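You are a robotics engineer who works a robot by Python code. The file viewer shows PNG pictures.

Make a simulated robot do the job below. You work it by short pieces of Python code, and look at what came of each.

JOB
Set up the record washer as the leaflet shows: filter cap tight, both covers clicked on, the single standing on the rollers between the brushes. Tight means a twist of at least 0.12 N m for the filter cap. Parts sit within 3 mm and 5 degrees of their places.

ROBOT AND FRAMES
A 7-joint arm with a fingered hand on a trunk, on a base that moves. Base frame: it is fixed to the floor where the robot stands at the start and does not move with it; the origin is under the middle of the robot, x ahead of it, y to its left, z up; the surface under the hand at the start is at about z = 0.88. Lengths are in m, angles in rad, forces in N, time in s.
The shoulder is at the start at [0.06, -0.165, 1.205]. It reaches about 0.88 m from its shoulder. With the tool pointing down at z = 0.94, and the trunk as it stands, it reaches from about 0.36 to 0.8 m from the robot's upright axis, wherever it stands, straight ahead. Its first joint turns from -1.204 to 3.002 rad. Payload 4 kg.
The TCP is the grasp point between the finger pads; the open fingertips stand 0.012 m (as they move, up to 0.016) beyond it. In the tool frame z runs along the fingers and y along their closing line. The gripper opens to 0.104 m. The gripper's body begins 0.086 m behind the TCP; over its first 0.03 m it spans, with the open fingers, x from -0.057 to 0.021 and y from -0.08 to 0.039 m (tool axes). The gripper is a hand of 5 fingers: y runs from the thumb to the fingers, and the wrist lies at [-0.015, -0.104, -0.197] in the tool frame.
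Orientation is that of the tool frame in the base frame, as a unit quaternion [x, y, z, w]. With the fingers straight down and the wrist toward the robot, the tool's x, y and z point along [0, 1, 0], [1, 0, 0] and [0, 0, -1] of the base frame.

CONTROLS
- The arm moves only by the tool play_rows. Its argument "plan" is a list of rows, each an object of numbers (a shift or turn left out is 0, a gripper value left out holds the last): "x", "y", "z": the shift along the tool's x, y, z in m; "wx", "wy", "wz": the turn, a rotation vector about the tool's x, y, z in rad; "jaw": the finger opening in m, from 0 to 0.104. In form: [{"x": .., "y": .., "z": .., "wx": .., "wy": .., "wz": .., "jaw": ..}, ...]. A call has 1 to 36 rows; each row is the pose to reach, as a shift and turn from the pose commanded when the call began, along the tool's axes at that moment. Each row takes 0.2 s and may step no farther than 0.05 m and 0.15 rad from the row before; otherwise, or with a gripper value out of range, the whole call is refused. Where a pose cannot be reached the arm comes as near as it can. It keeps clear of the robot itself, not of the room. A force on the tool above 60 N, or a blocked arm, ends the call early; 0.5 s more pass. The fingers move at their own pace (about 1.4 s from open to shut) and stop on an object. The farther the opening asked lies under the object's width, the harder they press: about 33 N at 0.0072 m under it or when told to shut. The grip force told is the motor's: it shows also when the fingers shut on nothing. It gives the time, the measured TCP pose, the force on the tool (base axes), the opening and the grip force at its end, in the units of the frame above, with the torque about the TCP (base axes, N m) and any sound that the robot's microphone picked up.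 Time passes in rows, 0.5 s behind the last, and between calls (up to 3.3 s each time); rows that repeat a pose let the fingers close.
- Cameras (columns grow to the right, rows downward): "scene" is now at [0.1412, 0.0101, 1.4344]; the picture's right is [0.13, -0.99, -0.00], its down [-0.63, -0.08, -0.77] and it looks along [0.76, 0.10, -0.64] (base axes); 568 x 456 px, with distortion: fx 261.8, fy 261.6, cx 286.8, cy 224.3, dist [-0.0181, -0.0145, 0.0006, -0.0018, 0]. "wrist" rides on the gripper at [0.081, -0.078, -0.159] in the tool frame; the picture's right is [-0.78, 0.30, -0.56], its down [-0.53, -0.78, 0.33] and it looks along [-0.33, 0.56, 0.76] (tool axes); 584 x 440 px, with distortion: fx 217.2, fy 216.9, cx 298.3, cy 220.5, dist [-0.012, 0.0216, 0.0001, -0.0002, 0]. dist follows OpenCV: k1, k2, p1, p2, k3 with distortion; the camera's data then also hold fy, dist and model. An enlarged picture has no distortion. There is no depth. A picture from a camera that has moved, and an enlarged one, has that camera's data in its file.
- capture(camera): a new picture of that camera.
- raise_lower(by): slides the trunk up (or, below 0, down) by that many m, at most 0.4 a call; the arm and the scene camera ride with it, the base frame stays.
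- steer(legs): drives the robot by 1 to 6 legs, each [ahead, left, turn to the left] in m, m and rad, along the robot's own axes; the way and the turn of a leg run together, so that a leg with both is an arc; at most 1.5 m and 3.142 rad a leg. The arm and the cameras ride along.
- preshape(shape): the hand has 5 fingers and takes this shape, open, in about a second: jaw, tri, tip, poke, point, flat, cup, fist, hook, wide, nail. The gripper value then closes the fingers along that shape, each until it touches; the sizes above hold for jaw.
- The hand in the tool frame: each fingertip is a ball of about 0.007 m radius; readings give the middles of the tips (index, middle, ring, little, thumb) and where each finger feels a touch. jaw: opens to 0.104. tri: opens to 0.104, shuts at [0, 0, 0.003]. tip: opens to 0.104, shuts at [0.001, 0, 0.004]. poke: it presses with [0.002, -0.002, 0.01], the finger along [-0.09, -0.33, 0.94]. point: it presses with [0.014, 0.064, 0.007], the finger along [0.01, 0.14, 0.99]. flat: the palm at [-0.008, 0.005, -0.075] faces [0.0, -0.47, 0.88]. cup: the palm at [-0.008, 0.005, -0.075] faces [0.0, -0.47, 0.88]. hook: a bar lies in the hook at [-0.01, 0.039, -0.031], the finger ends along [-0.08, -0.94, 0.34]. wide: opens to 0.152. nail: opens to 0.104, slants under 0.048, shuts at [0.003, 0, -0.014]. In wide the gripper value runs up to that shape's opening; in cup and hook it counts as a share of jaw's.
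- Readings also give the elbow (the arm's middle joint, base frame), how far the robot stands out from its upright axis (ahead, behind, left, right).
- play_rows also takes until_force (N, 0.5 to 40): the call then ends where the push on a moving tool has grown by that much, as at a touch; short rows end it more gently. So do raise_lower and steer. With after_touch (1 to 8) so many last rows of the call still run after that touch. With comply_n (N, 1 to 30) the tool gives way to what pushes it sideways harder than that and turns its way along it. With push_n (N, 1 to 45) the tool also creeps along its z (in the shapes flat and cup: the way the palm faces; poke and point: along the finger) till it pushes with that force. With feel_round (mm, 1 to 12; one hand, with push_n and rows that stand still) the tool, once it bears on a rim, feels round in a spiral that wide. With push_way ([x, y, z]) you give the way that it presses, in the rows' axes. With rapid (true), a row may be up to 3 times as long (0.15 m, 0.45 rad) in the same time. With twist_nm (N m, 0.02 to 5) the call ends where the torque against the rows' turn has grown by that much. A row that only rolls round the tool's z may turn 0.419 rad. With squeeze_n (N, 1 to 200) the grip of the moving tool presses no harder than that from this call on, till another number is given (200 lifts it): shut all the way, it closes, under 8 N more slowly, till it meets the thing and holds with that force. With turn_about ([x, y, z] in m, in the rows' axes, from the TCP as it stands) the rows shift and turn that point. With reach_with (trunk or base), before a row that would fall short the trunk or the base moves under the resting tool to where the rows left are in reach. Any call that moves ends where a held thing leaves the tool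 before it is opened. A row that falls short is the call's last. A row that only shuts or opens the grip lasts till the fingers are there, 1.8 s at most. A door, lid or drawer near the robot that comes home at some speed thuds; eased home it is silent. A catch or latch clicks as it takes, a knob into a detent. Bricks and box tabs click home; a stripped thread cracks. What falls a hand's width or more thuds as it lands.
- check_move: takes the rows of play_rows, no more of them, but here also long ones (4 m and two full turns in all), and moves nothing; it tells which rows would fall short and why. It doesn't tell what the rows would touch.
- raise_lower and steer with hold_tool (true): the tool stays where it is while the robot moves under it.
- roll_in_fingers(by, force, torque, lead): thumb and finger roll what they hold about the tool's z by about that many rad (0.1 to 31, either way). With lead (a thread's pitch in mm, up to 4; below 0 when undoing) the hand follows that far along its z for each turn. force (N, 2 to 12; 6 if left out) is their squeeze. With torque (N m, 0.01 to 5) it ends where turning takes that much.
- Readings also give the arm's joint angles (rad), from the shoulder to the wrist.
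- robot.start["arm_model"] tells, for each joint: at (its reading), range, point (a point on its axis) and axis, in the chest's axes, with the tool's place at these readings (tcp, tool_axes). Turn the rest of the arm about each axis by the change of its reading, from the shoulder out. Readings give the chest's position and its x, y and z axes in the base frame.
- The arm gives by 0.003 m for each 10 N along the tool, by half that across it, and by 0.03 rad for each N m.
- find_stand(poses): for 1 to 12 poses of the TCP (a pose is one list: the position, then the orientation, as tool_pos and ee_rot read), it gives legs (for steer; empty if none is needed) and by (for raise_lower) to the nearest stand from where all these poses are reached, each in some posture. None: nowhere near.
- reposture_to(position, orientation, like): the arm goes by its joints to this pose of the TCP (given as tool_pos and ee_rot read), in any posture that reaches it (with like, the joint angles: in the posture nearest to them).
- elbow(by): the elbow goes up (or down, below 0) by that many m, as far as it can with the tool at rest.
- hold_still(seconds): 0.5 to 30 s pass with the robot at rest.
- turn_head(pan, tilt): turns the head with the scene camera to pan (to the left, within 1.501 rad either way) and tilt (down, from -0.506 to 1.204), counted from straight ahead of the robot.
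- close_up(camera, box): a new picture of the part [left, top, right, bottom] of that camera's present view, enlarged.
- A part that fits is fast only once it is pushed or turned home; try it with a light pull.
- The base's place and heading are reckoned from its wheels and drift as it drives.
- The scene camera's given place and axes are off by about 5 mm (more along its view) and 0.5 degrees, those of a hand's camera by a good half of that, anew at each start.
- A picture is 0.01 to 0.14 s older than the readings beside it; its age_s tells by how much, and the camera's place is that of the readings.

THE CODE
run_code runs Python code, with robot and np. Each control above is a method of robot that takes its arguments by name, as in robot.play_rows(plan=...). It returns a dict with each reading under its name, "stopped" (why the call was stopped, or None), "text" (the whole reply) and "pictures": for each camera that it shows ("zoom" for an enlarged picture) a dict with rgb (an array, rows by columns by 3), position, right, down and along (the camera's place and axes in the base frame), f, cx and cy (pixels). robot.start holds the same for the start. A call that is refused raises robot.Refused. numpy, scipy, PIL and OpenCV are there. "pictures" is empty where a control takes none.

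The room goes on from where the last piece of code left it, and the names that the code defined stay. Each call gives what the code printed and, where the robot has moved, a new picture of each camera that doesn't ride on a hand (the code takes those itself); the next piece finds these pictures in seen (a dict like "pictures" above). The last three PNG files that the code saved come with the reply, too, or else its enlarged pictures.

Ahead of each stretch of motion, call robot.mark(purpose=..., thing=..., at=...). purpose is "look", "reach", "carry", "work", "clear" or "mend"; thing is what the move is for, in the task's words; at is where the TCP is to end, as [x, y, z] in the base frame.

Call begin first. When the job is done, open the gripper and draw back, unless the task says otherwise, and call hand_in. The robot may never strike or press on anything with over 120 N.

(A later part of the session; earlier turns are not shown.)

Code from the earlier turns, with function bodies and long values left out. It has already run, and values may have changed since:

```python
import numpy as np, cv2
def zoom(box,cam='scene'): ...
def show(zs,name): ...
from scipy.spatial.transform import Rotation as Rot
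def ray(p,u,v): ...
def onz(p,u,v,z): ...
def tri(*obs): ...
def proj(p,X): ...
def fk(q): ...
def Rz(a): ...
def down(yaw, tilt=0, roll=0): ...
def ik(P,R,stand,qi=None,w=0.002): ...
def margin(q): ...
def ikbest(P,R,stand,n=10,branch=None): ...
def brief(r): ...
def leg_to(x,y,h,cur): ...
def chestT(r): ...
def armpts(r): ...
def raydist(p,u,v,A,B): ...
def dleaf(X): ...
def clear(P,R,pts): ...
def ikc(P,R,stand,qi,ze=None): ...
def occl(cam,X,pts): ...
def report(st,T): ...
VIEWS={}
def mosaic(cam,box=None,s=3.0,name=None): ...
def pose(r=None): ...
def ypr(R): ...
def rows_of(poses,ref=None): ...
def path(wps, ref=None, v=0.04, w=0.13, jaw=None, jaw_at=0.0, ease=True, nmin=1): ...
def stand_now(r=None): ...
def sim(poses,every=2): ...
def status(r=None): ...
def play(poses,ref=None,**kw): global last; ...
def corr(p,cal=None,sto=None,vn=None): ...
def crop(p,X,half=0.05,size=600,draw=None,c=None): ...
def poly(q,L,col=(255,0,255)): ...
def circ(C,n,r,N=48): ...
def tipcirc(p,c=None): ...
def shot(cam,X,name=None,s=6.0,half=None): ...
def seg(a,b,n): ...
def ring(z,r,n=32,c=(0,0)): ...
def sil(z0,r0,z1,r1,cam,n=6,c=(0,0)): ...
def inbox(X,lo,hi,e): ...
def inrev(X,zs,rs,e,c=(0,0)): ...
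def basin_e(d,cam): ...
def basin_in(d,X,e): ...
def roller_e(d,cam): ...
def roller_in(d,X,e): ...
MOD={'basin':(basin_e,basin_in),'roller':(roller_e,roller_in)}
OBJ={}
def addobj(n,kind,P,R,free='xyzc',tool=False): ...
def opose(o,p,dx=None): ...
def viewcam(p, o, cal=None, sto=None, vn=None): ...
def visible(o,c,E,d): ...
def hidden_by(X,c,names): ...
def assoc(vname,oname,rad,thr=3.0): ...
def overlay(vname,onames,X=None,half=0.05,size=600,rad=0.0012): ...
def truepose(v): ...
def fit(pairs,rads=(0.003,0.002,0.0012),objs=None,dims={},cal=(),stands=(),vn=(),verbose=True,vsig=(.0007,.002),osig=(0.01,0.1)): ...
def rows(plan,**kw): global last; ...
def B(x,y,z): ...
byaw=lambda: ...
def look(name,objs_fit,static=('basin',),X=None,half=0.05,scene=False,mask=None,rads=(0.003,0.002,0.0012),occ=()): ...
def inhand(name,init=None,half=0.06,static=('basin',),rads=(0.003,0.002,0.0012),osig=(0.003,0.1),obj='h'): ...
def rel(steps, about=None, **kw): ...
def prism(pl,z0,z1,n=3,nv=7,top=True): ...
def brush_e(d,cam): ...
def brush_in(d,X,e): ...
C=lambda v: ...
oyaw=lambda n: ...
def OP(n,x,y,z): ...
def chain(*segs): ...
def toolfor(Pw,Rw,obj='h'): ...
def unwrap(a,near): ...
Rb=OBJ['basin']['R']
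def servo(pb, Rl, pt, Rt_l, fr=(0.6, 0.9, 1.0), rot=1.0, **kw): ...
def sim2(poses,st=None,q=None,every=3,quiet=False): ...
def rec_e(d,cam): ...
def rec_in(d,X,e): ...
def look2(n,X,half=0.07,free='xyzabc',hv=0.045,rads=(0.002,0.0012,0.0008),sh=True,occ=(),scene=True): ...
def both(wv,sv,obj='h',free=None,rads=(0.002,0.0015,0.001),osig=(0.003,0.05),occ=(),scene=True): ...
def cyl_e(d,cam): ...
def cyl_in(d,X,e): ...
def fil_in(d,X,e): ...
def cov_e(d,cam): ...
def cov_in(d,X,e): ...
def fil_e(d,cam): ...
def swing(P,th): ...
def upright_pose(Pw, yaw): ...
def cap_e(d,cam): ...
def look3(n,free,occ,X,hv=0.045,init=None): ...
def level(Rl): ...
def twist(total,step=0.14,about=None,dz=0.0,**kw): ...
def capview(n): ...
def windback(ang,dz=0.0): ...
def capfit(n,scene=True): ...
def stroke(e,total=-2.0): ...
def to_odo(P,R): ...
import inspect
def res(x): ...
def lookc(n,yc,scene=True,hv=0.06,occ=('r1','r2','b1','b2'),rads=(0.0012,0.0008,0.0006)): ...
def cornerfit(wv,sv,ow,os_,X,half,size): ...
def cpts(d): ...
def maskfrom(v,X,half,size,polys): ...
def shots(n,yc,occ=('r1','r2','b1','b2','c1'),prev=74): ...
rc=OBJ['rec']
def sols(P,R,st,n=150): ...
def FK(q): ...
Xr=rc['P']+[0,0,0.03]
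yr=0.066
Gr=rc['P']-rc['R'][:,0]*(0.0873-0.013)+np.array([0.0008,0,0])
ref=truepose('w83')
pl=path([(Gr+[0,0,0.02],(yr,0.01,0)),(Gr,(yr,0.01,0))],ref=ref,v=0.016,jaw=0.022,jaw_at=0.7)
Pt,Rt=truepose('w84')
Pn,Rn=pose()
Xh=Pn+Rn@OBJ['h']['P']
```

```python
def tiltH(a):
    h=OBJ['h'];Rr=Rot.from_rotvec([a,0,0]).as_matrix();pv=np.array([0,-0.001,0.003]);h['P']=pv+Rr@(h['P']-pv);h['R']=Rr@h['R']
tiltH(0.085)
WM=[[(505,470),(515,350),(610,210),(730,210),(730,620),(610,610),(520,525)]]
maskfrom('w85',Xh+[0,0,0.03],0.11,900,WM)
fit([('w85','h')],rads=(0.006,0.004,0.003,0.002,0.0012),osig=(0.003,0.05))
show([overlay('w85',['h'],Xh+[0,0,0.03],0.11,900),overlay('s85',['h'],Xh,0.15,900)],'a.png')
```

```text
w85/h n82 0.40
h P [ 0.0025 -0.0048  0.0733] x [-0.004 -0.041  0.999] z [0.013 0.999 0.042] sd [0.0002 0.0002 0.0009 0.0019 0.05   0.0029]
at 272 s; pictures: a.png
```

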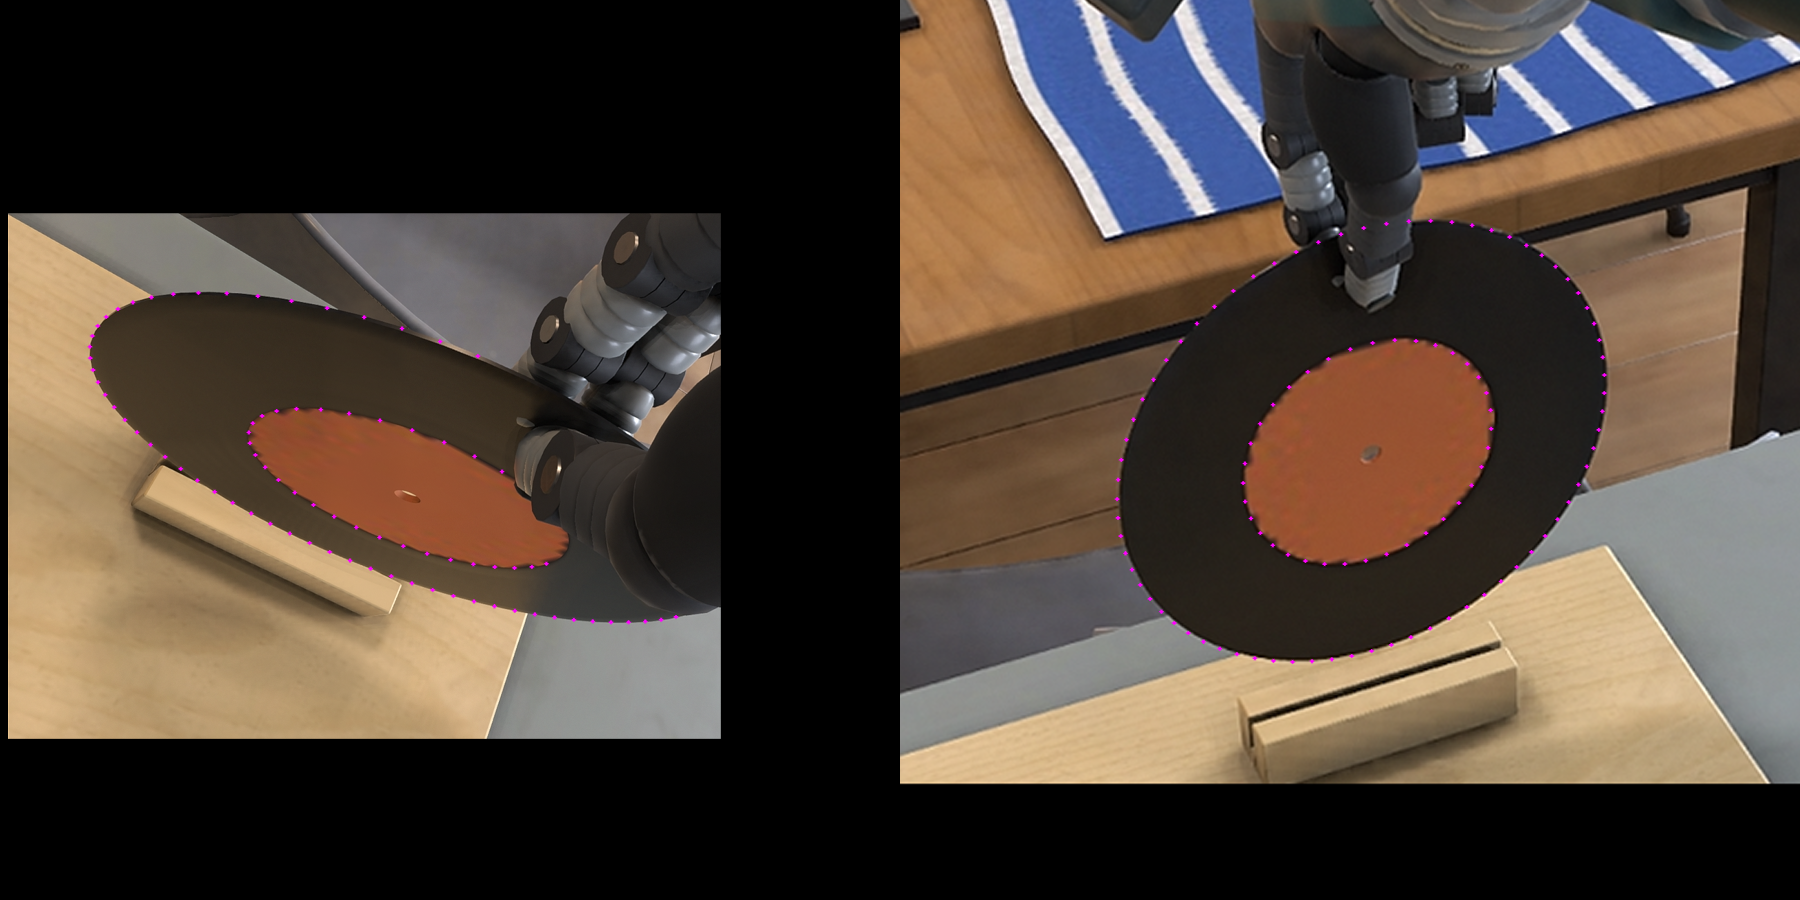

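```python
Rrec=Rb@np.array([[0,0,1.],[0,1,0],[-1,0,0]])  # local x down, z normal
print(Rrec, rc['R'])
Pf,Rf=toolfor(B(0,0,0.0873+0.031),Rrec);af=ypr(Rf);print(Pf,af)
ref=truepose('w85')
pl=path([(np.array([0.875,0.045,1.14]),(0.055,0.025,0)),(np.array([0.74,-0.03,1.163]),tuple(af)),(Pf+[0.03,0,0.012],tuple(af)),(Pf,tuple(af))],ref=ref,v=0.024)
sim2(pl,every=4)
r=play(pl,ref=ref)
def shotsr(n):
    wv,sv='w%s'%n,'s%s'%n;occ=['r1','r2','b1','b2','c1','c2']
    Pn,Rn=pose();Xh=Pn+Rn@OBJ['h']['P']
    m=shot('wrist',[Xh+[0,0.09,0],Xh+[0,-0.09,0],Xh+[0,0,0.09],B(0,0.13,-0.06),B(0,-0.13,-0.06)],wv,half=0.03);m['occ']=['h']+occ
    m2=shot('scene',[Xh,B(0,0.07,0),B(0,-0.07,0)],sv,half=0.11);m2['occ']=['h']+occ
    return wv,sv
wv,sv=shotsr(86)
X=B(0,0,0.06)
show([overlay(wv,['basin','h'],X,0.15,900),overlay(sv,['basin','h'],X,0.16,900)],'a.png')
```

```text
[[ 0.     -0.0163  0.9999]
 [ 0.      0.9999  0.0163]
 [-1.      0.      0.    ]] [[ 0.0325 -0.0651  0.9974]
 [ 0.      0.9979  0.0651]
 [-0.9995 -0.0021  0.0324]]
[ 0.5981 -0.0431  1.1484] [0.003  0.0415 0.0043]
0 [0.914 0.086 1.107] e0.0000 [ 0.95  1.28 -1.05  1.01  1.26 -0.78  0.34] [ 0.5  -0.01  1.35] m0.98 [0.177 0.215]
4 [0.855 0.029 1.146] e0.0000 [ 0.86  1.58 -1.09  1.31  1.37 -0.71  0.43] [ 0.44 -0.07  1.41] m0.99 [0.228 0.194]
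8 [ 0.777 -0.018  1.161] e0.0000 [ 0.82  1.87 -1.25  1.59  1.41 -0.54  0.56] [ 0.38 -0.11  1.47] m0.69 [0.24  0.176]
12 [ 0.688 -0.039  1.162] e0.0000 [ 0.85  2.12 -1.43  1.86  1.3  -0.39  0.72] [ 0.31 -0.12  1.52] m0.44 [0.253 0.171]
16 [ 0.605 -0.043  1.152] e0.0000 [ 0.99  2.31 -1.64  2.08  1.07 -0.35  0.85] [ 0.24 -0.12  1.53] m0.25 [0.272 0.173]
17 [ 0.598 -0.043  1.148] e0.0000 [ 1.01  2.32 -1.67  2.1   1.04 -0.35  0.86] [ 0.23 -0.13  1.53] m0.24 [0.273 0.171]
   worst e,margin,clear [0.    0.243 0.177 0.171] end q [ 1.01  2.32 -1.67  2.1   1.04 -0.35  0.86] elbow [ 0.23 -0.13  1.53]
stop: None | t 276.4 P [ 0.5994 -0.0398  1.1489] ypr [0.011 0.037 0.003] F [0.4, -0.1, -0.8] T [0.02, 0.0, -0.01] gap 0.0 grip 14.1
   q [0.96, 2.32, -1.625, 2.11, 1.019, -0.344, 0.902] elbow [0.2348, -0.1224, 1.5365] chest z 1.4114 clear [0.273 0.168]
    ['touch: [[0.0076, -0.001, 0.0034], [-0.0086, 0.0001, 0.0034], -, -, [0.0, -0.0016, 0.0026]]', "joints allow a turn about the tool's z of: [2.443, -0.175]"]
at 276 s; pictures: scene, a.png
```

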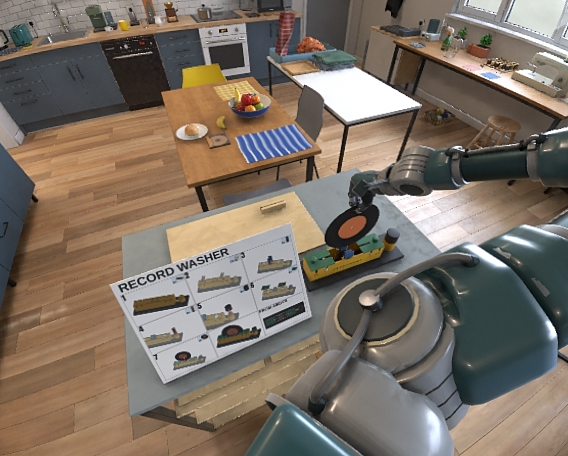

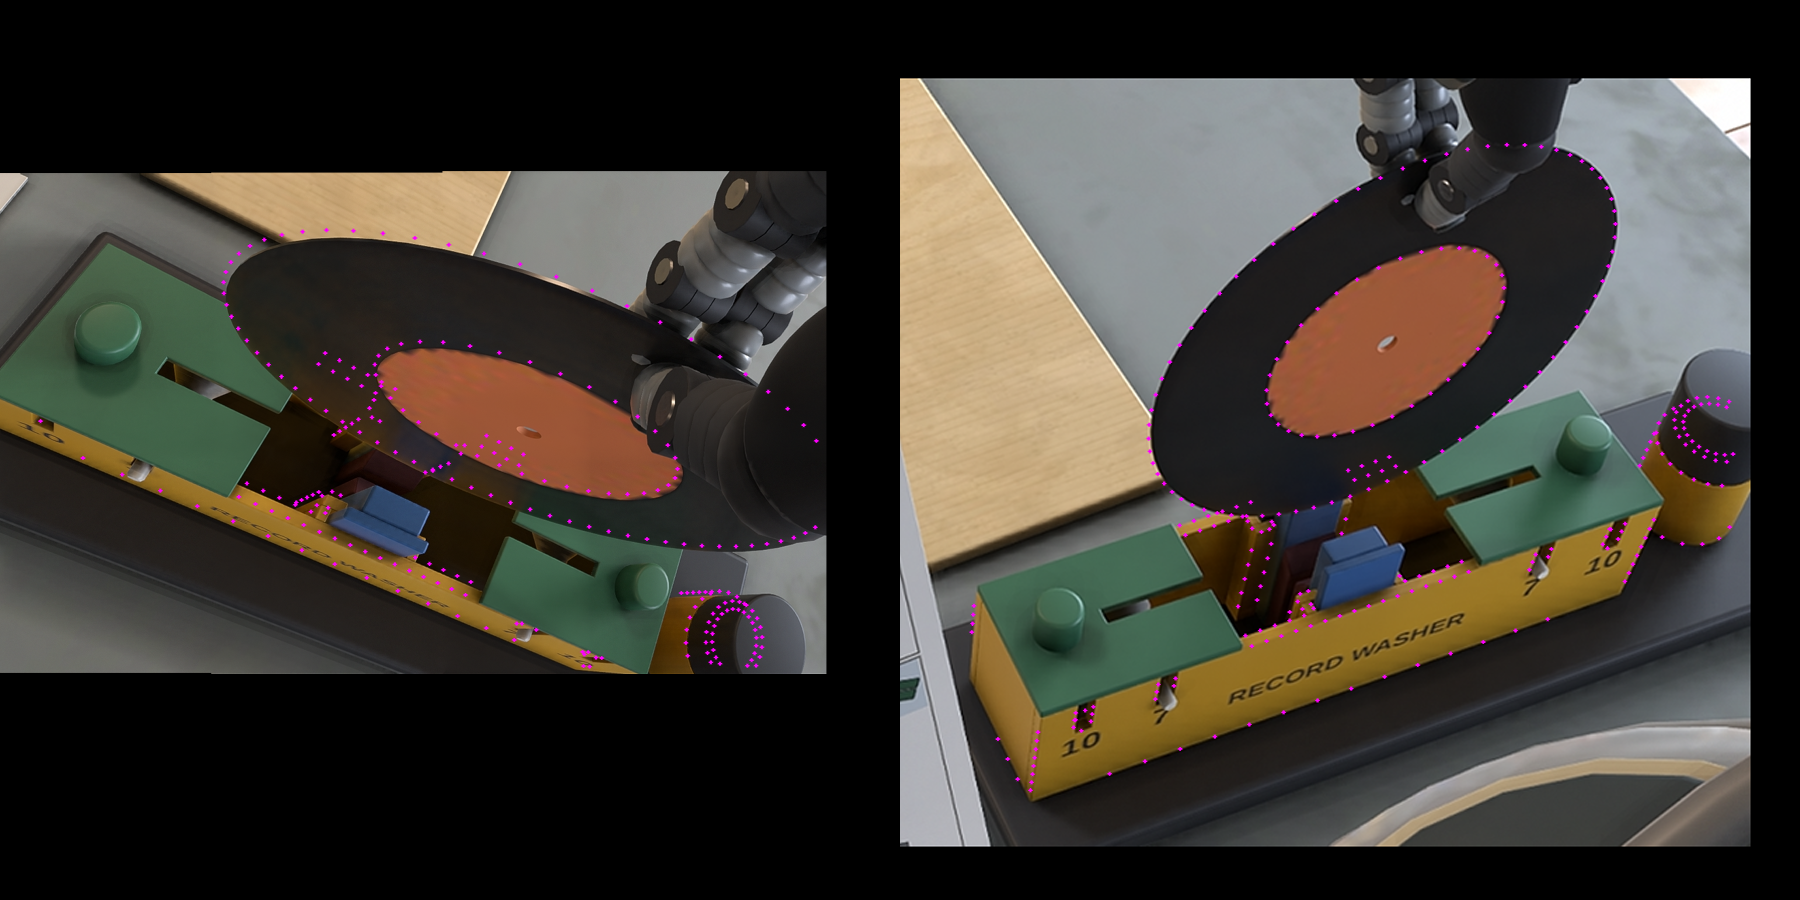

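```python
def recmask(v,grow=0.003):
    p=VIEWS[v];t=OBJ['tmp'];c=viewcam(p,t);a=np.linspace(0,2*np.pi,40)
    return proj(c,t['P']+(np.c_[np.cos(a),np.sin(a),0*a]*(0.0873+grow))@t['R'].T).tolist()
def handmask(v):
    p=VIEWS[v];Pt,Rt=truepose(v);c=viewcam(p,OBJ['basin'])
    pts=[]
    for (x,y,z,r_) in [(0,-0.009,0.003,0.011),(0,-0.03,-0.03,0.017),(0,-0.045,-0.06,0.025),(0.008,0.008,0.003,0.011),(-0.008,0.008,0.003,0.011),(0.008,0.025,-0.03,0.014),(-0.012,0.025,-0.03,0.014),(-0.03,-0.03,-0.09,0.03)]:
        C=Pt+Rt@np.array([x,y,z]);a=np.linspace(0,2*np.pi,12)
        pts.append(proj(c,C+r_*(np.outer(np.cos(a),c['right'])+np.outer(np.sin(a),c['down']))))
    return cv2.convexHull(np.vstack(pts).astype(np.float32))[:,0].tolist()
STAT=['basin','c1','c2','b1','b2']
def fitrec(wv,sv,first=False,rads=(0.003,0.002,0.0012,0.0008),held=True):
    if held:
        Pt,Rt=truepose(wv);h=OBJ['h'];addobj('tmp','rec',Pt+Rt@h['P'],Rt@h['R'],free='xyzbc')
    for v in (wv,sv):
        VIEWS[v]['occ']=['basin','r1','r2','b1','b2','c1','c2'];VIEWS[v]['mask']=[recmask(v),handmask(v)]
        fit([(v,o) for o in STAT],objs=[],vn=[v],rads=(0.003,0.002,0.0012),vsig=(.0015,.003))
    if first: fit([(v,o) for v in (wv,sv) for o in STAT],objs=['c1','c2'],vn=[wv,sv],rads=(0.0012,0.0008),vsig=(.0015,.003),osig=(0.001,0.02))
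    for v in (wv,sv): VIEWS[v]['mask']=[handmask(v)]
    fit([(wv,'tmp'),(sv,'tmp')],rads=rads,osig=(0.003,0.03))
    t=OBJ['tmp'];o=OBJ['basin'];pb=o['R'].T@(t['P']-o['P']);Rl=o['R'].T@t['R'];n=Rl[:,2]
    if held:
        Pt,Rt=truepose(wv);h['P']=Rt.T@(t['P']-Pt);h['R']=Rt.T@t['R'];print('in tool',h['P'],h['R'][:,2])
    dn=np.array([0,0,-1.]);dn=dn-n*(n@dn);dn/=np.linalg.norm(dn)
    print('IN BASIN centre',pb,'normal',n,'bottom',pb+0.0873*dn)
    X=B(0,0,0.04);show([overlay(wv,STAT+['tmp'],X,0.14,900),overlay(sv,STAT+['tmp'],X,0.15,900)],'a.png')
    return pb,Rl
pb,Rl=fitrec(wv,sv,first=True)
o=OBJ['basin']
for n in ('c1','c2','b1','b2','r1','r2'): print(n,o['R'].T@(OBJ[n]['P']-o['P']),(o['R'].T@OBJ[n]['R']).T.round(3).tolist())
```

```text
w86/basin n63 0.27; w86/c1 n98 0.80; w86/c2 n73 0.99; w86/b1 n31 0.63; w86/b2 n46 0.72
vn w86 [ 0.0012  0.0016  0.0002  0.0003 -0.0012 -0.0011]
s86/basin n145 0.30; s86/c1 n114 0.60; s86/c2 n107 0.63; s86/b1 n27 1.38; s86/b2 n37 0.53
vn s86 [-0.0005  0.0005 -0.0007  0.0001 -0.001  -0.0001]
w86/basin n63 0.29; w86/c1 n98 0.61; w86/c2 n72 0.67; w86/b1 n30 0.60; w86/b2 n46 0.58; s86/basin n144 0.26; s86/c1 n110 0.49; s86/c2 n104 0.51; s86/b1 n27 1.38; s86/b2 n37 0.62
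c1 P [0.5942 0.0889 0.9605] x [-1.    -0.012  0.   ] z [0. 0. 1.] sd [0.0002 0.0001 0.0004 0.0029]
c2 P [ 0.5981 -0.1695  0.9609] x [1.    0.008 0.   ] z [0. 0. 1.] sd [0.0002 0.0003 0.0005 0.003 ]
vn w86 [ 0.0012  0.0014 -0.0004  0.0007 -0.0013 -0.0007]
vn s86 [-0.0003  0.0002 -0.0007 -0.0001 -0.0006  0.0007]
w86/tmp n69 0.40; s86/tmp n90 0.36
tmp P [ 0.5957 -0.0414  1.0759] x [-0.012 -0.002 -1.   ] z [ 1.     0.023 -0.012] sd [0.0002 0.0001 0.0003 0.0015 0.0015]
in tool [ 0.0009 -0.0061  0.0724] [0.0185 0.9986 0.0503]
IN BASIN centre [-0.0007 -0.001   0.1192] normal [ 0.9999  0.007  -0.0121] bottom [-0.0017 -0.001   0.0319]
c1 [-0.      0.1293  0.0038] [[-1.0, 0.005, 0.0], [-0.005, -1.0, 0.0], [0.0, 0.0, 1.0]]
c2 [-0.0003 -0.1292  0.0042] [[1.0, -0.008, 0.0], [0.008, 1.0, 0.0], [0.0, 0.0, 1.0]]
b1 [ 0.0225  0.0003 -0.0587] [[-1.0, -0.013, 0.0], [0.013, -1.0, 0.0], [0.0, 0.0, 1.0]]
b2 [-0.0238 -0.0002 -0.0589] [[1.0, 0.007, 0.0], [-0.007, 1.0, 0.0], [0.0, 0.0, 1.0]]
r1 [ 0.001  -0.0794 -0.0157] [[0.002, -0.0, -1.0], [-0.002, 1.0, -0.0], [1.0, 0.002, 0.002]]
r2 [-0.      0.0786 -0.016 ] [[0.005, -0.0, -1.0], [-0.001, 1.0, -0.0], [1.0, 0.001, 0.005]]
at 276 s; pictures: a.png
```

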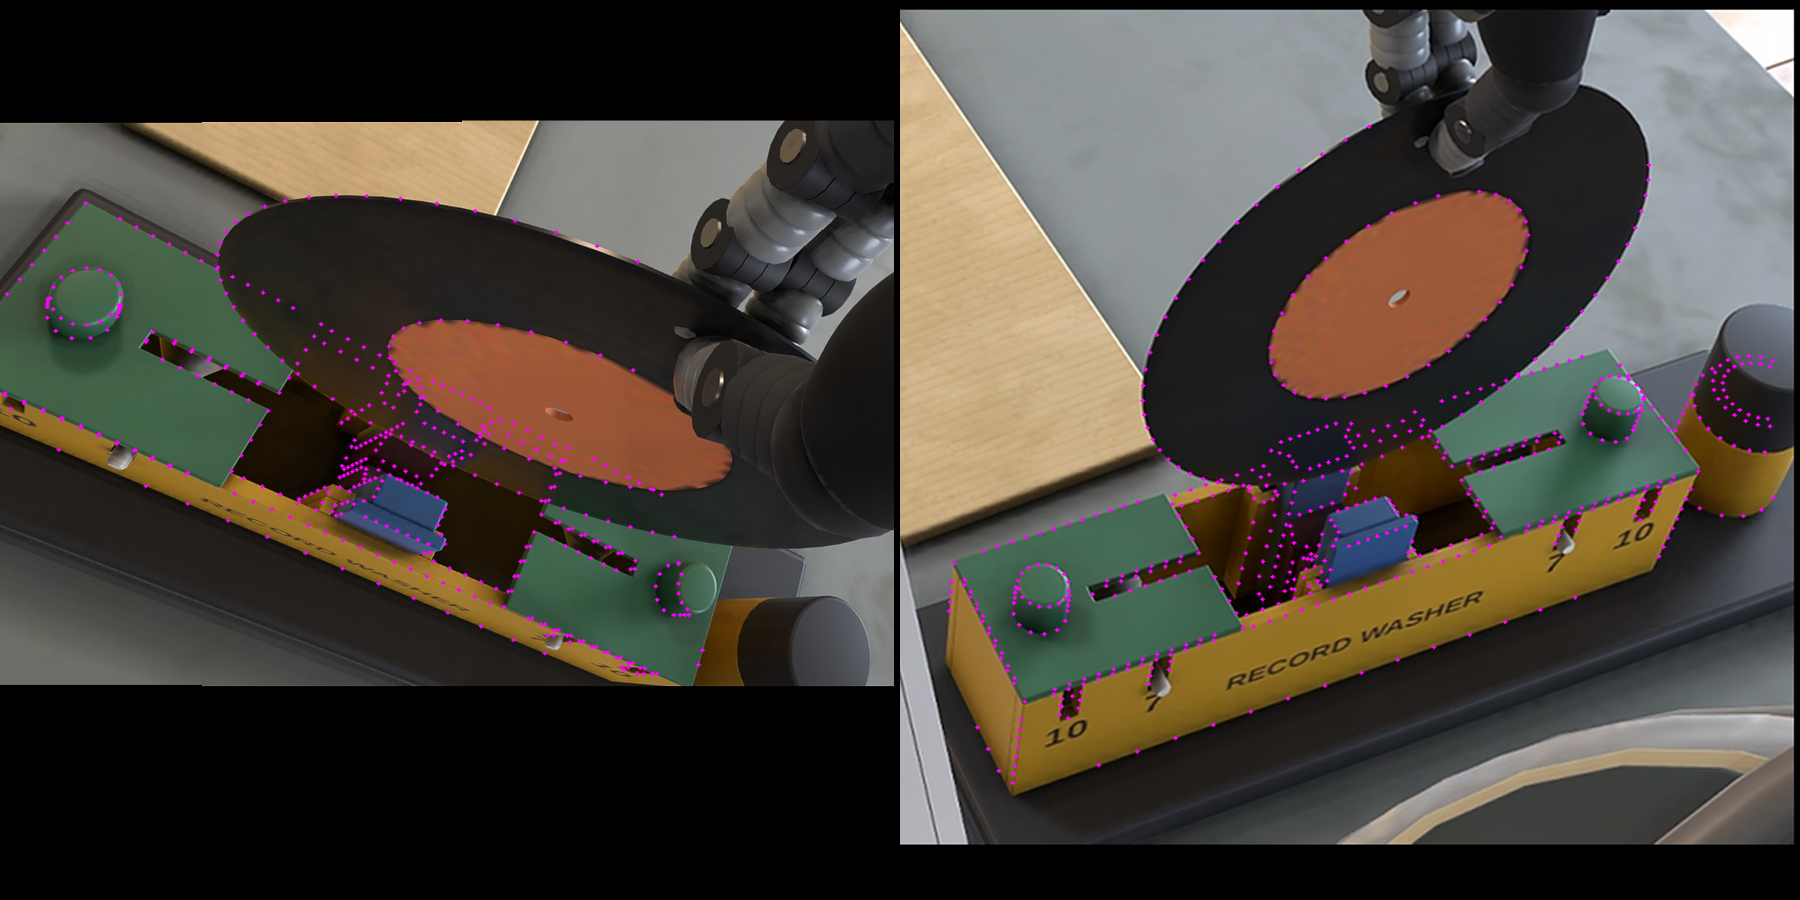

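```python
def servor(pb,Rl,pt,fr,lead=1.6,**kw):
    n=Rl[:,2];w=Rb@np.cross(n,[1,0,0.]);d=Rb@(np.array(pt)-pb);print('d',d,'w',w)
    return rel([(np.r_[d[:2]*min(1,f*lead),d[2]*f],w*min(1,f*lead)) for f in fr],about=OBJ['h']['P'],**kw)
robot.mark(purpose='carry',thing='the single',at=[float(v) for v in B(0,0,0.109)])
r=servor(pb,Rl,(-0.0003,0,0.0835),(0.1,0.28,0.48,0.68,0.85,0.96,1.0))
wv,sv=shotsr(87);pb,Rl=fitrec(wv,sv)
```

```text
d [ 0.0004  0.001  -0.0357] w [ 0.0002 -0.0121 -0.007 ]
stop: None | t 278.3 P [ 0.5999 -0.0382  1.1145] ypr [0.003 0.047 0.001] F [-0.3, -0.6, 0.0] T [0.01, 0.05, -0.04] gap 0.0 grip 14.5
   q [1.129, 2.269, -1.782, 2.091, 0.829, -0.391, 0.995] elbow [0.2361, -0.1315, 1.4947] chest z 1.4114 clear [0.25  0.155]
    ['touch: [[0.0081, -0.0001, 0.0026], [-0.0085, 0.0001, 0.0033], -, -, [0.0001, -0.0017, 0.0029]]', "joints allow a turn about the tool's z of: [2.443, -6.283]"]
w87/basin n63 0.18; w87/c1 n96 0.61; w87/c2 n52 0.82; w87/b1 n17 2.26; w87/b2 n43 0.60
vn w87 [ 0.0021  0.0007 -0.0004  0.0008  0.0002  0.0008]
s87/basin n127 0.27; s87/c1 n101 0.51; s87/c2 n94 0.55; s87/b1 n13 1.55; s87/b2 n30 0.49
vn s87 [-0.0001  0.0001 -0.0006 -0.0002 -0.0003  0.0007]
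w87/tmp n70 0.27; s87/tmp n83 0.34
tmp P [ 0.5963 -0.04    1.0402] x [-0.009 -0.004 -1.   ] z [ 1.     0.015 -0.009] sd [0.0002 0.0001 0.0004 0.0016 0.0015]
in tool [ 0.0014 -0.0075  0.0736] [0.0172 0.9983 0.0554]
IN BASIN centre [-0.      0.0003  0.0835] normal [ 1.     -0.0012 -0.009 ] bottom [-0.0008  0.0003 -0.0037]
at 278 s; pictures: scene, a.png
```

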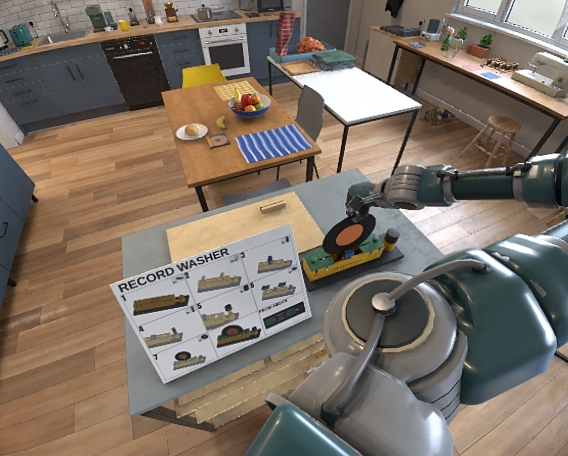

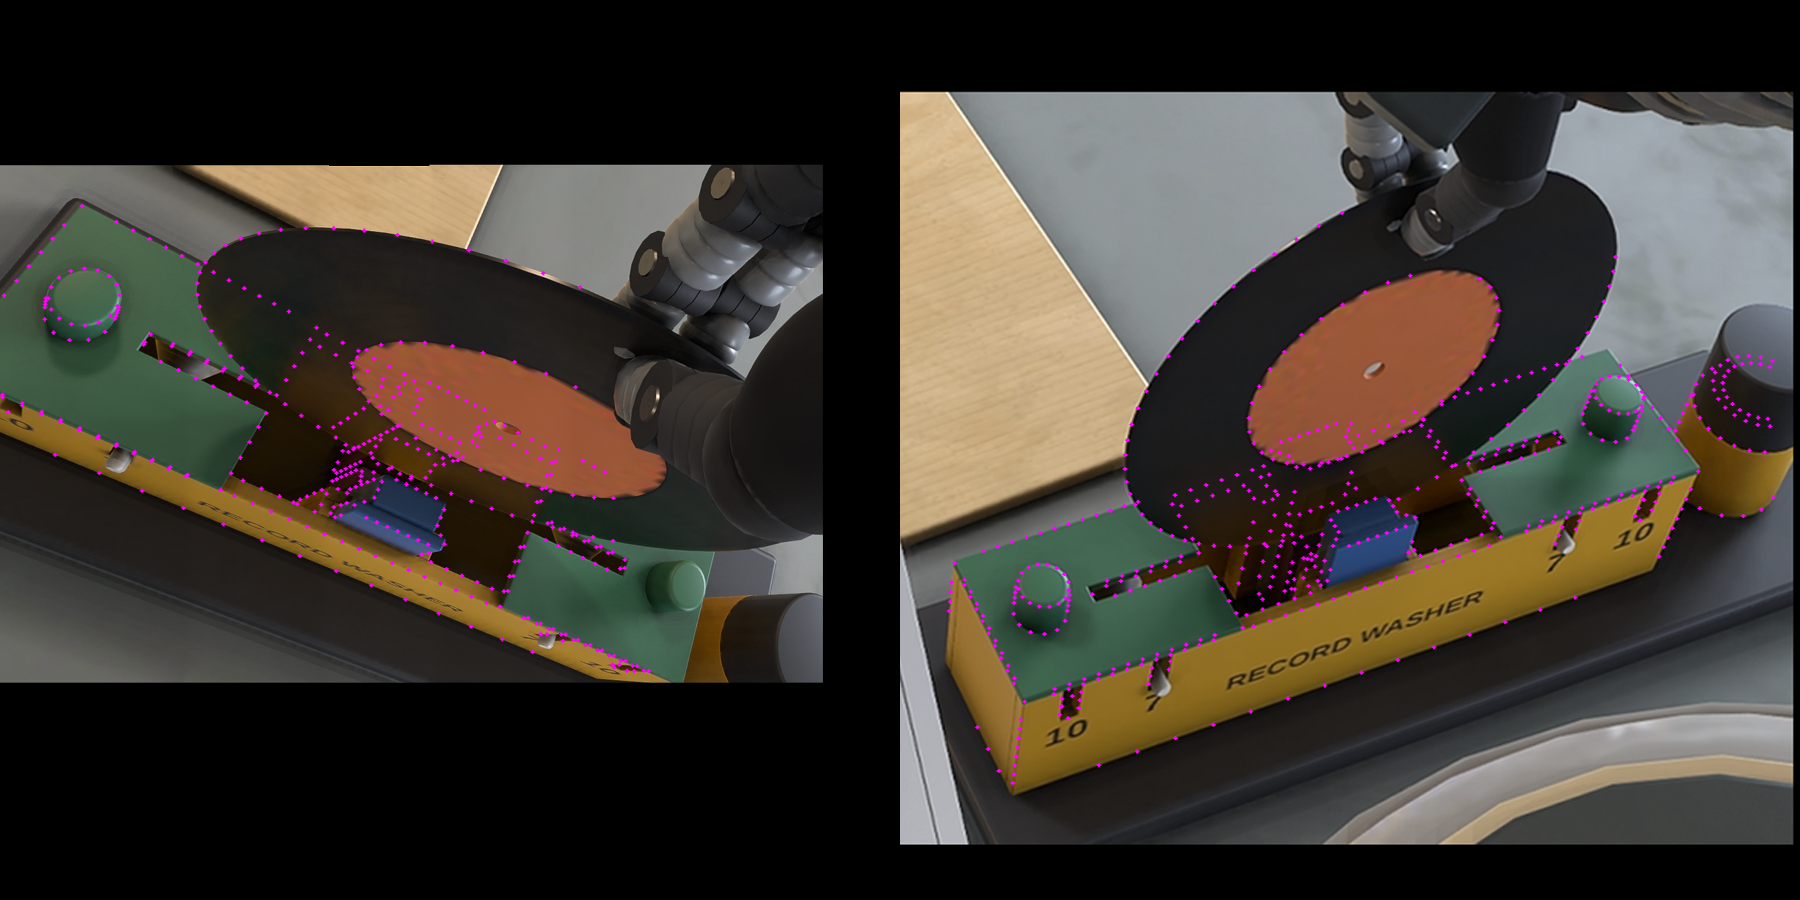

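```python
zs=np.cumsum([0.002,0.003,0.003,0.003,0.003,0.004,0.004,0.004,0.004,0.004,0.004,0.003,0.003,0.002,0.002,0.002])
w_=Rb@np.array([0,-0.005,0]);dx=Rb@np.array([-0.0001,-0.0003,0])
r=rel([(dx+[0,0,-z],w_) for z in zs],about=OBJ['h']['P'],until_force=3)
wv,sv=shotsr(88);pb,Rl=fitrec(wv,sv)
```

```text
stop: None | t 281.8 P [ 0.599  -0.0373  1.0649] ypr [0.004 0.057 0.006] F [-0.9, -0.2, 0.7] T [0.01, -0.04, 0.01] gap 0.0 grip 13.8
   q [1.337, 2.22, -2.012, 2.028, 0.63, -0.393, 1.075] elbow [0.2363, -0.1399, 1.4479] chest z 1.4114 clear [0.227 0.137]
    ['touch: [[0.0074, -0.0002, 0.0035], [-0.0084, 0.0, 0.0034], -, -, [0.0007, -0.0028, 0.0024]]', "joints allow a turn about the tool's z of: [2.443, -5.585]"]
w88/basin n63 0.35; w88/c1 n73 0.53; w88/c2 n15 0.72; w88/b2 n16 0.77
vn w88 [ 0.0018  0.0004 -0.0011  0.0001  0.0011  0.0011]
s88/basin n100 0.23; s88/c1 n73 0.57; s88/c2 n69 0.56
vn s88 [-0.     -0.0001 -0.0004  0.0002 -0.0003  0.0008]
w88/tmp n50 0.38; s88/tmp n54 0.33
tmp P [ 0.5965 -0.0402  0.9908] x [-0.003 -0.    -1.   ] z [ 1.     0.015 -0.003] sd [0.0002 0.0002 0.0005 0.002  0.002 ]
in tool [ 0.0005 -0.0068  0.0727] [0.0154 0.9982 0.0582]
IN BASIN centre [0.0002 0.0002 0.0342] normal [ 1.     -0.0012 -0.0026] bottom [-0.0001  0.0002 -0.0531]
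at 282 s; pictures: scene, a.png
```

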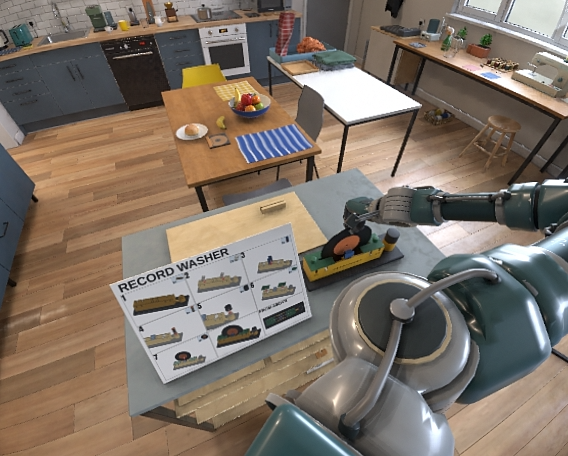

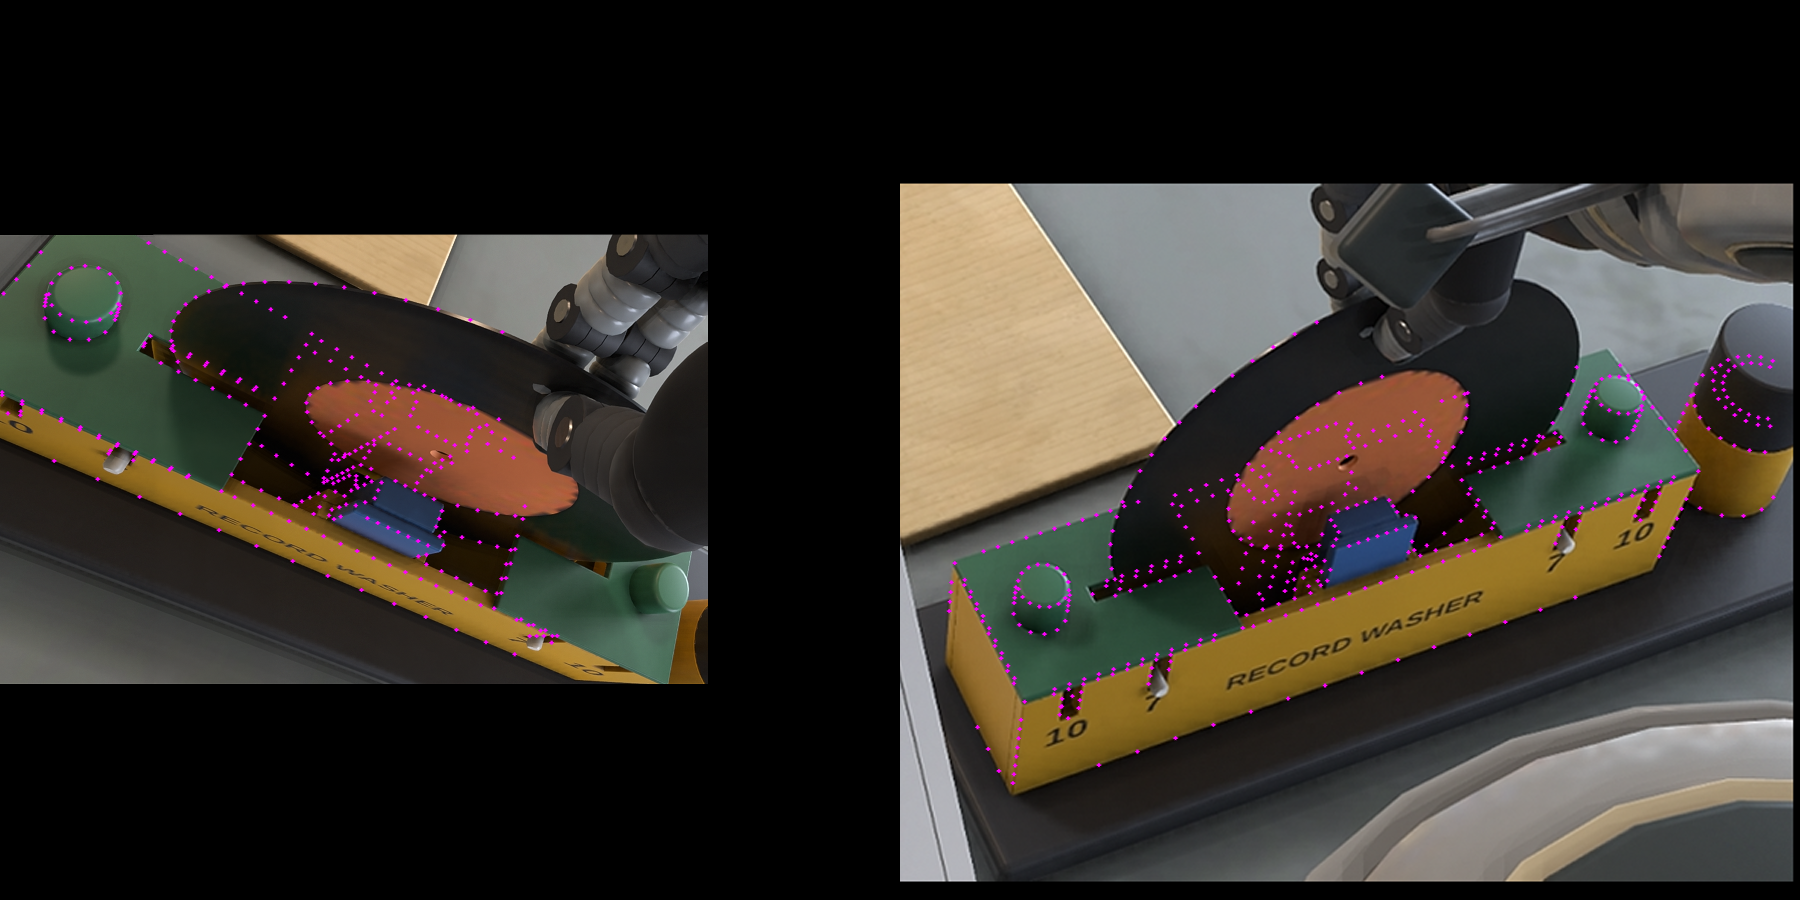

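```python
r=rel([([0,0,-z],) for z in (0.001,0.002,0.003)],until_force=2.5)
wv,sv=shotsr(89);pb,Rl=fitrec(wv,sv)
show([crop(VIEWS['s86'],B(-0.03,0.079,-0.012),0.02,450),crop(VIEWS['s89'],B(-0.03,0.079,-0.012),0.02,450),crop(VIEWS['s86'],B(-0.03,-0.079,-0.012),0.02,450),crop(VIEWS['s89'],B(-0.03,-0.079,-0.012),0.02,450)],'b.png')
```

```text
stop: stopped in row 3: the force on the tool changed by as much as was asked; the commanded pose now lies on the row's line, as far along as the tool got | t 282.9 P [ 0.5992 -0.0374  1.0648] ypr [0.004 0.057 0.006] F [0.4, 0.4, 2.6] T [0.0, -0.01, -0.03] gap 0.0 grip 14.4
   q [1.335, 2.218, -2.012, 2.026, 0.632, -0.391, 1.075] elbow [0.2363, -0.1399, 1.4479] chest z 1.4108 clear [0.226 0.137]
    ['touch: [[0.0077, 0.0004, 0.0024], [-0.009, -0.0004, 0.0028], -, -, [-0.0002, -0.0023, 0.0024]]', "joints allow a turn about the tool's z of: [2.443, -5.585]", "stopped in row 3: the force on the tool changed by as much as was asked; the commanded pose now lies on the row's line, as far along as the tool got"]
w89/basin n64 0.20; w89/c1 n75 0.57; w89/c2 n15 0.73; w89/b2 n16 0.96
vn w89 [ 0.0021  0.0004 -0.0012  0.0002  0.0002  0.0012]
s89/basin n104 0.23; s89/c1 n77 0.60; s89/c2 n71 0.60
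vn s89 [ 0.0001 -0.0002 -0.0003  0.0004 -0.0002  0.0009]
w89/tmp n50 0.26; s89/tmp n56 0.31
tmp P [ 0.5967 -0.0402  0.9908] x [-0.007 -0.    -1.   ] z [ 1.     0.015 -0.007] sd [0.0002 0.0002 0.0005 0.002  0.0019]
in tool [ 0.0005 -0.007   0.0726] [0.0152 0.9978 0.0639]
IN BASIN centre [0.0004 0.0001 0.0341] normal [ 1.     -0.0013 -0.0074] bottom [-0.0003  0.0001 -0.0532]
at 283 s; pictures: scene, a.png, b.png
```

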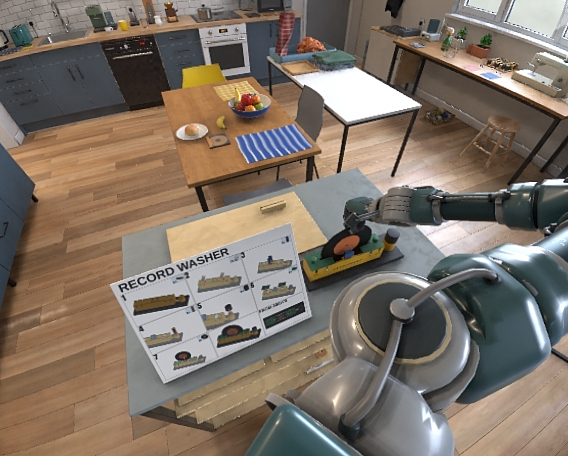

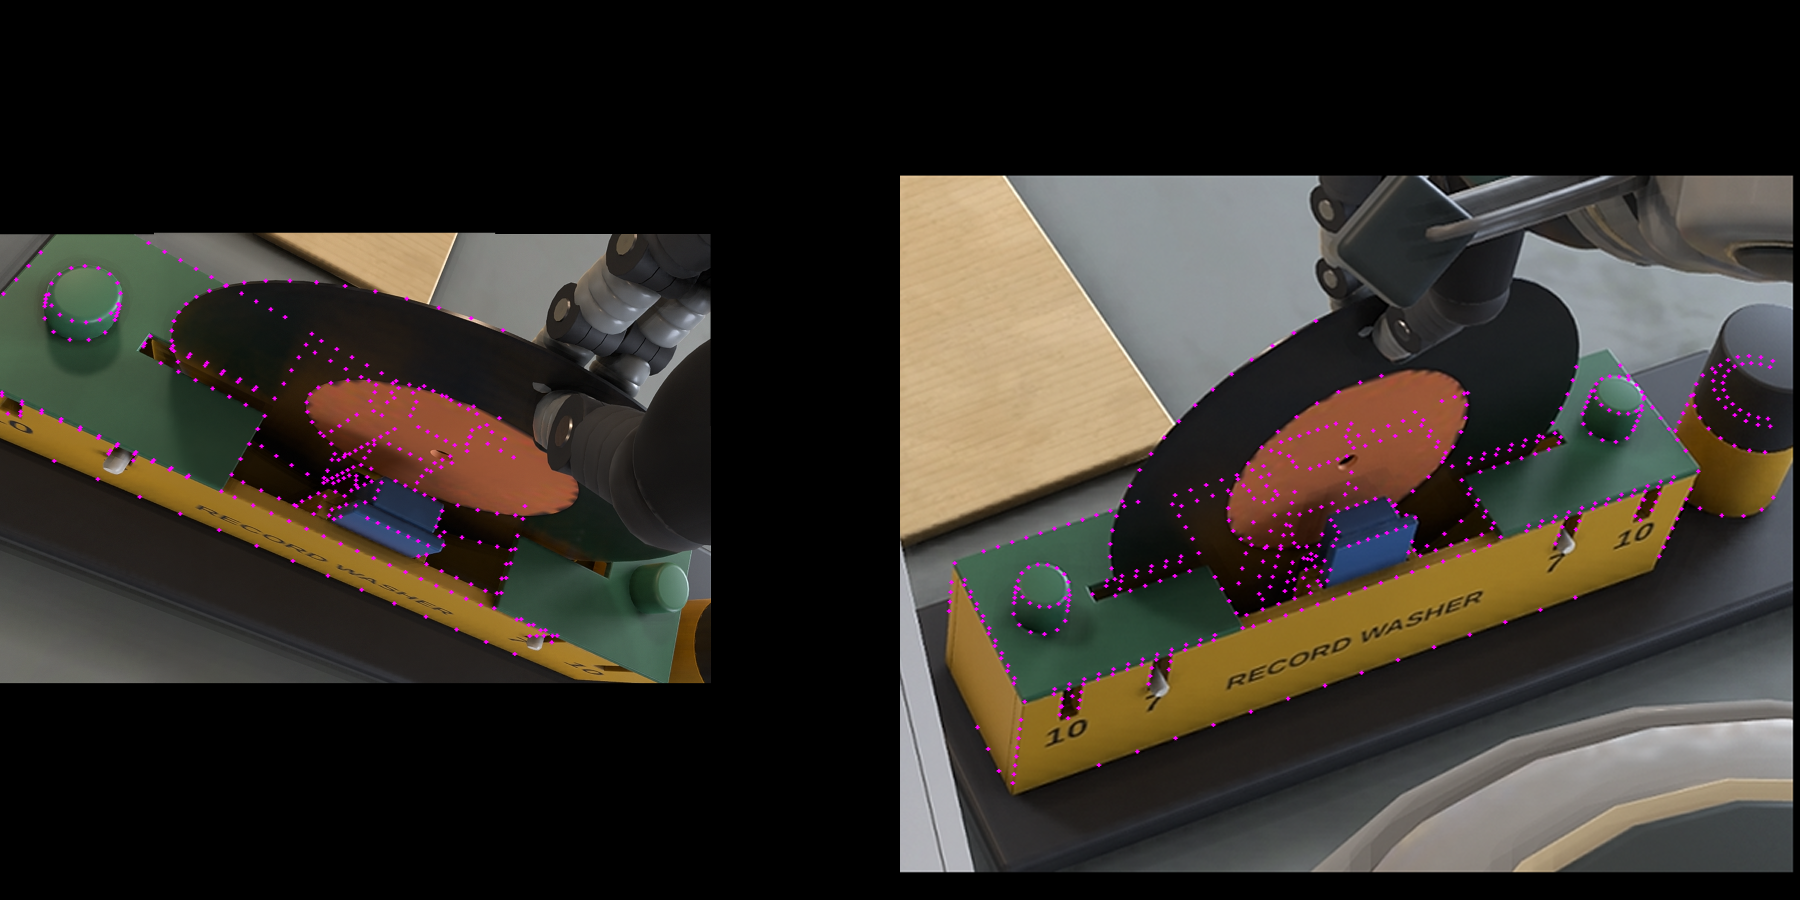

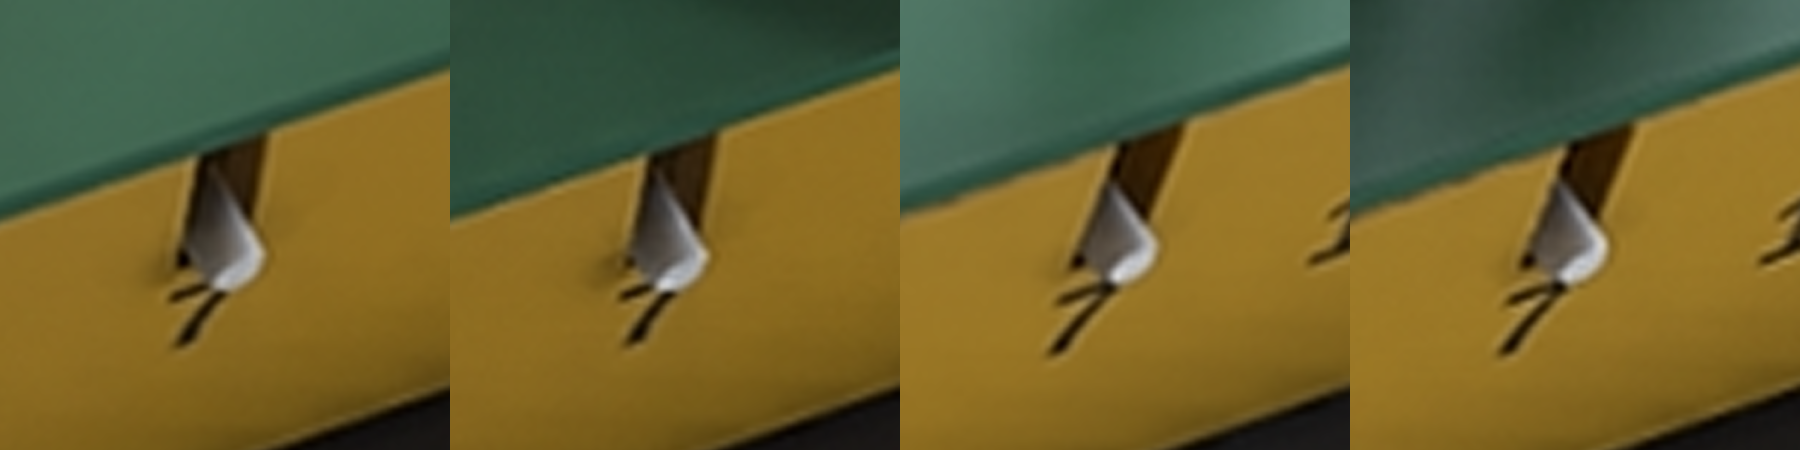

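```python
Pn,Rn=pose()
End=np.array([0.60,-0.15,1.18])
pl=path([(Pn+[0,0,0.04],(0.004,0.05,0)),(np.array([0.60,-0.08,1.16]),(0.004,0.03,0)),(End,(0.004,0.02,0))],jaw=0.06,jaw_at=0.5,v=0.03)
sim2(pl,every=3)
robot.mark(purpose='clear',thing='the single',at=[float(v) for v in End])
r=rows([dict(jaw=0.036)])
r=play(pl,ref=(Pn,Rn))
wv,sv='w90','s90'
m=shot('wrist',[B(0,0.14,0),B(0,-0.21,0),B(0,0,0.13),B(0,0.13,-0.06),B(0,-0.2,-0.06)],wv,half=0.03)
m=shot('scene',[B(0,0.1,0),B(0,-0.17,0),B(0,0,0.08)],sv,half=0.08)
pb,Rl=fitrec(wv,sv,held=False)
X=B(0,-0.03,0.03)
show([crop(VIEWS[wv],X,0.18,900),crop(VIEWS[sv],X,0.18,900)],'b.png')
```

```text
0 [ 0.599 -0.037  1.079] e0.0000 [ 1.28  2.22 -1.95  2.04  0.69 -0.39  1.05] [ 0.24 -0.14  1.46] m0.35 [0.23  0.144]
3 [ 0.6   -0.07   1.153] e0.0000 [ 0.77  2.32 -1.59  2.02  1.14 -0.17  0.85] [ 0.26 -0.11  1.57] m0.25 [0.292 0.198]
6 [ 0.6  -0.14  1.18] e0.0000 [ 1.14  2.38 -1.65  1.82  1.82 -0.47 -0.04] [ 0.2  -0.13  1.51] m0.19 [0.359 0.267]
7 [ 0.6  -0.15  1.18] e0.0000 [ 1.17  2.38 -1.66  1.79  1.85 -0.49 -0.09] [ 0.2  -0.13  1.5 ] m0.19 [0.366 0.273]
   worst e,margin,clear [0.    0.188 0.23  0.144] end q [ 1.17  2.38 -1.66  1.79  1.85 -0.49 -0.09] elbow [ 0.2  -0.13  1.5 ]
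stop: None | t 284.6 P [ 0.5991 -0.0375  1.0645] ypr [0.004 0.057 0.006] F [-1.0, 0.4, -0.2] T [0.01, -0.02, -0.02] gap 0.0381 grip 0.1
   q [1.337, 2.22, -2.012, 2.026, 0.63, -0.393, 1.075] elbow [0.2363, -0.1399, 1.4479] chest z 1.4108 clear [0.227 0.137]
    ['mean force: [-0.09, 0.31, 0.69]', "joints allow a turn about the tool's z of: [2.443, -5.585]"]
stop: None | t 286.6 P [ 0.5998 -0.1509  1.1803] ypr [ 0.003  0.02  -0.003] F [-0.1, -0.2, -0.1] T [0.03, -0.02, -0.02] gap 0.0577 grip 0.0
   q [0.209, 2.361, -1.576, 1.803, 1.126, 0.386, 1.098] elbow [0.3362, -0.0393, 1.6322] chest z 1.4115 clear [0.369 0.273]
    ["joints allow a turn about the tool's z of: [0.175, -6.283]"]
w90/basin n117 0.51; w90/c1 n81 0.78; w90/c2 n88 0.76; w90/b2 n15 0.92
vn w90 [-0.0004  0.0027  0.0006 -0.0002 -0.0007  0.0009]
s90/basin n109 0.43; s90/c1 n75 0.62; s90/c2 n50 0.60
vn s90 [ 0.0001  0.     -0.0002  0.0003 -0.0004 -0.0002]
w90/tmp n94 0.48; s90/tmp n79 0.41
tmp P [ 0.5968 -0.0402  0.991 ] x [-0.011 -0.    -1.   ] z [ 1.     0.016 -0.011] sd [0.0001 0.0001 0.0002 0.0012 0.0012]
IN BASIN centre [0.0005 0.0001 0.0343] normal [ 0.9999 -0.0001 -0.011 ] bottom [-0.0005  0.0001 -0.053 ]
at 287 s; pictures: scene, a.png, b.png
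```

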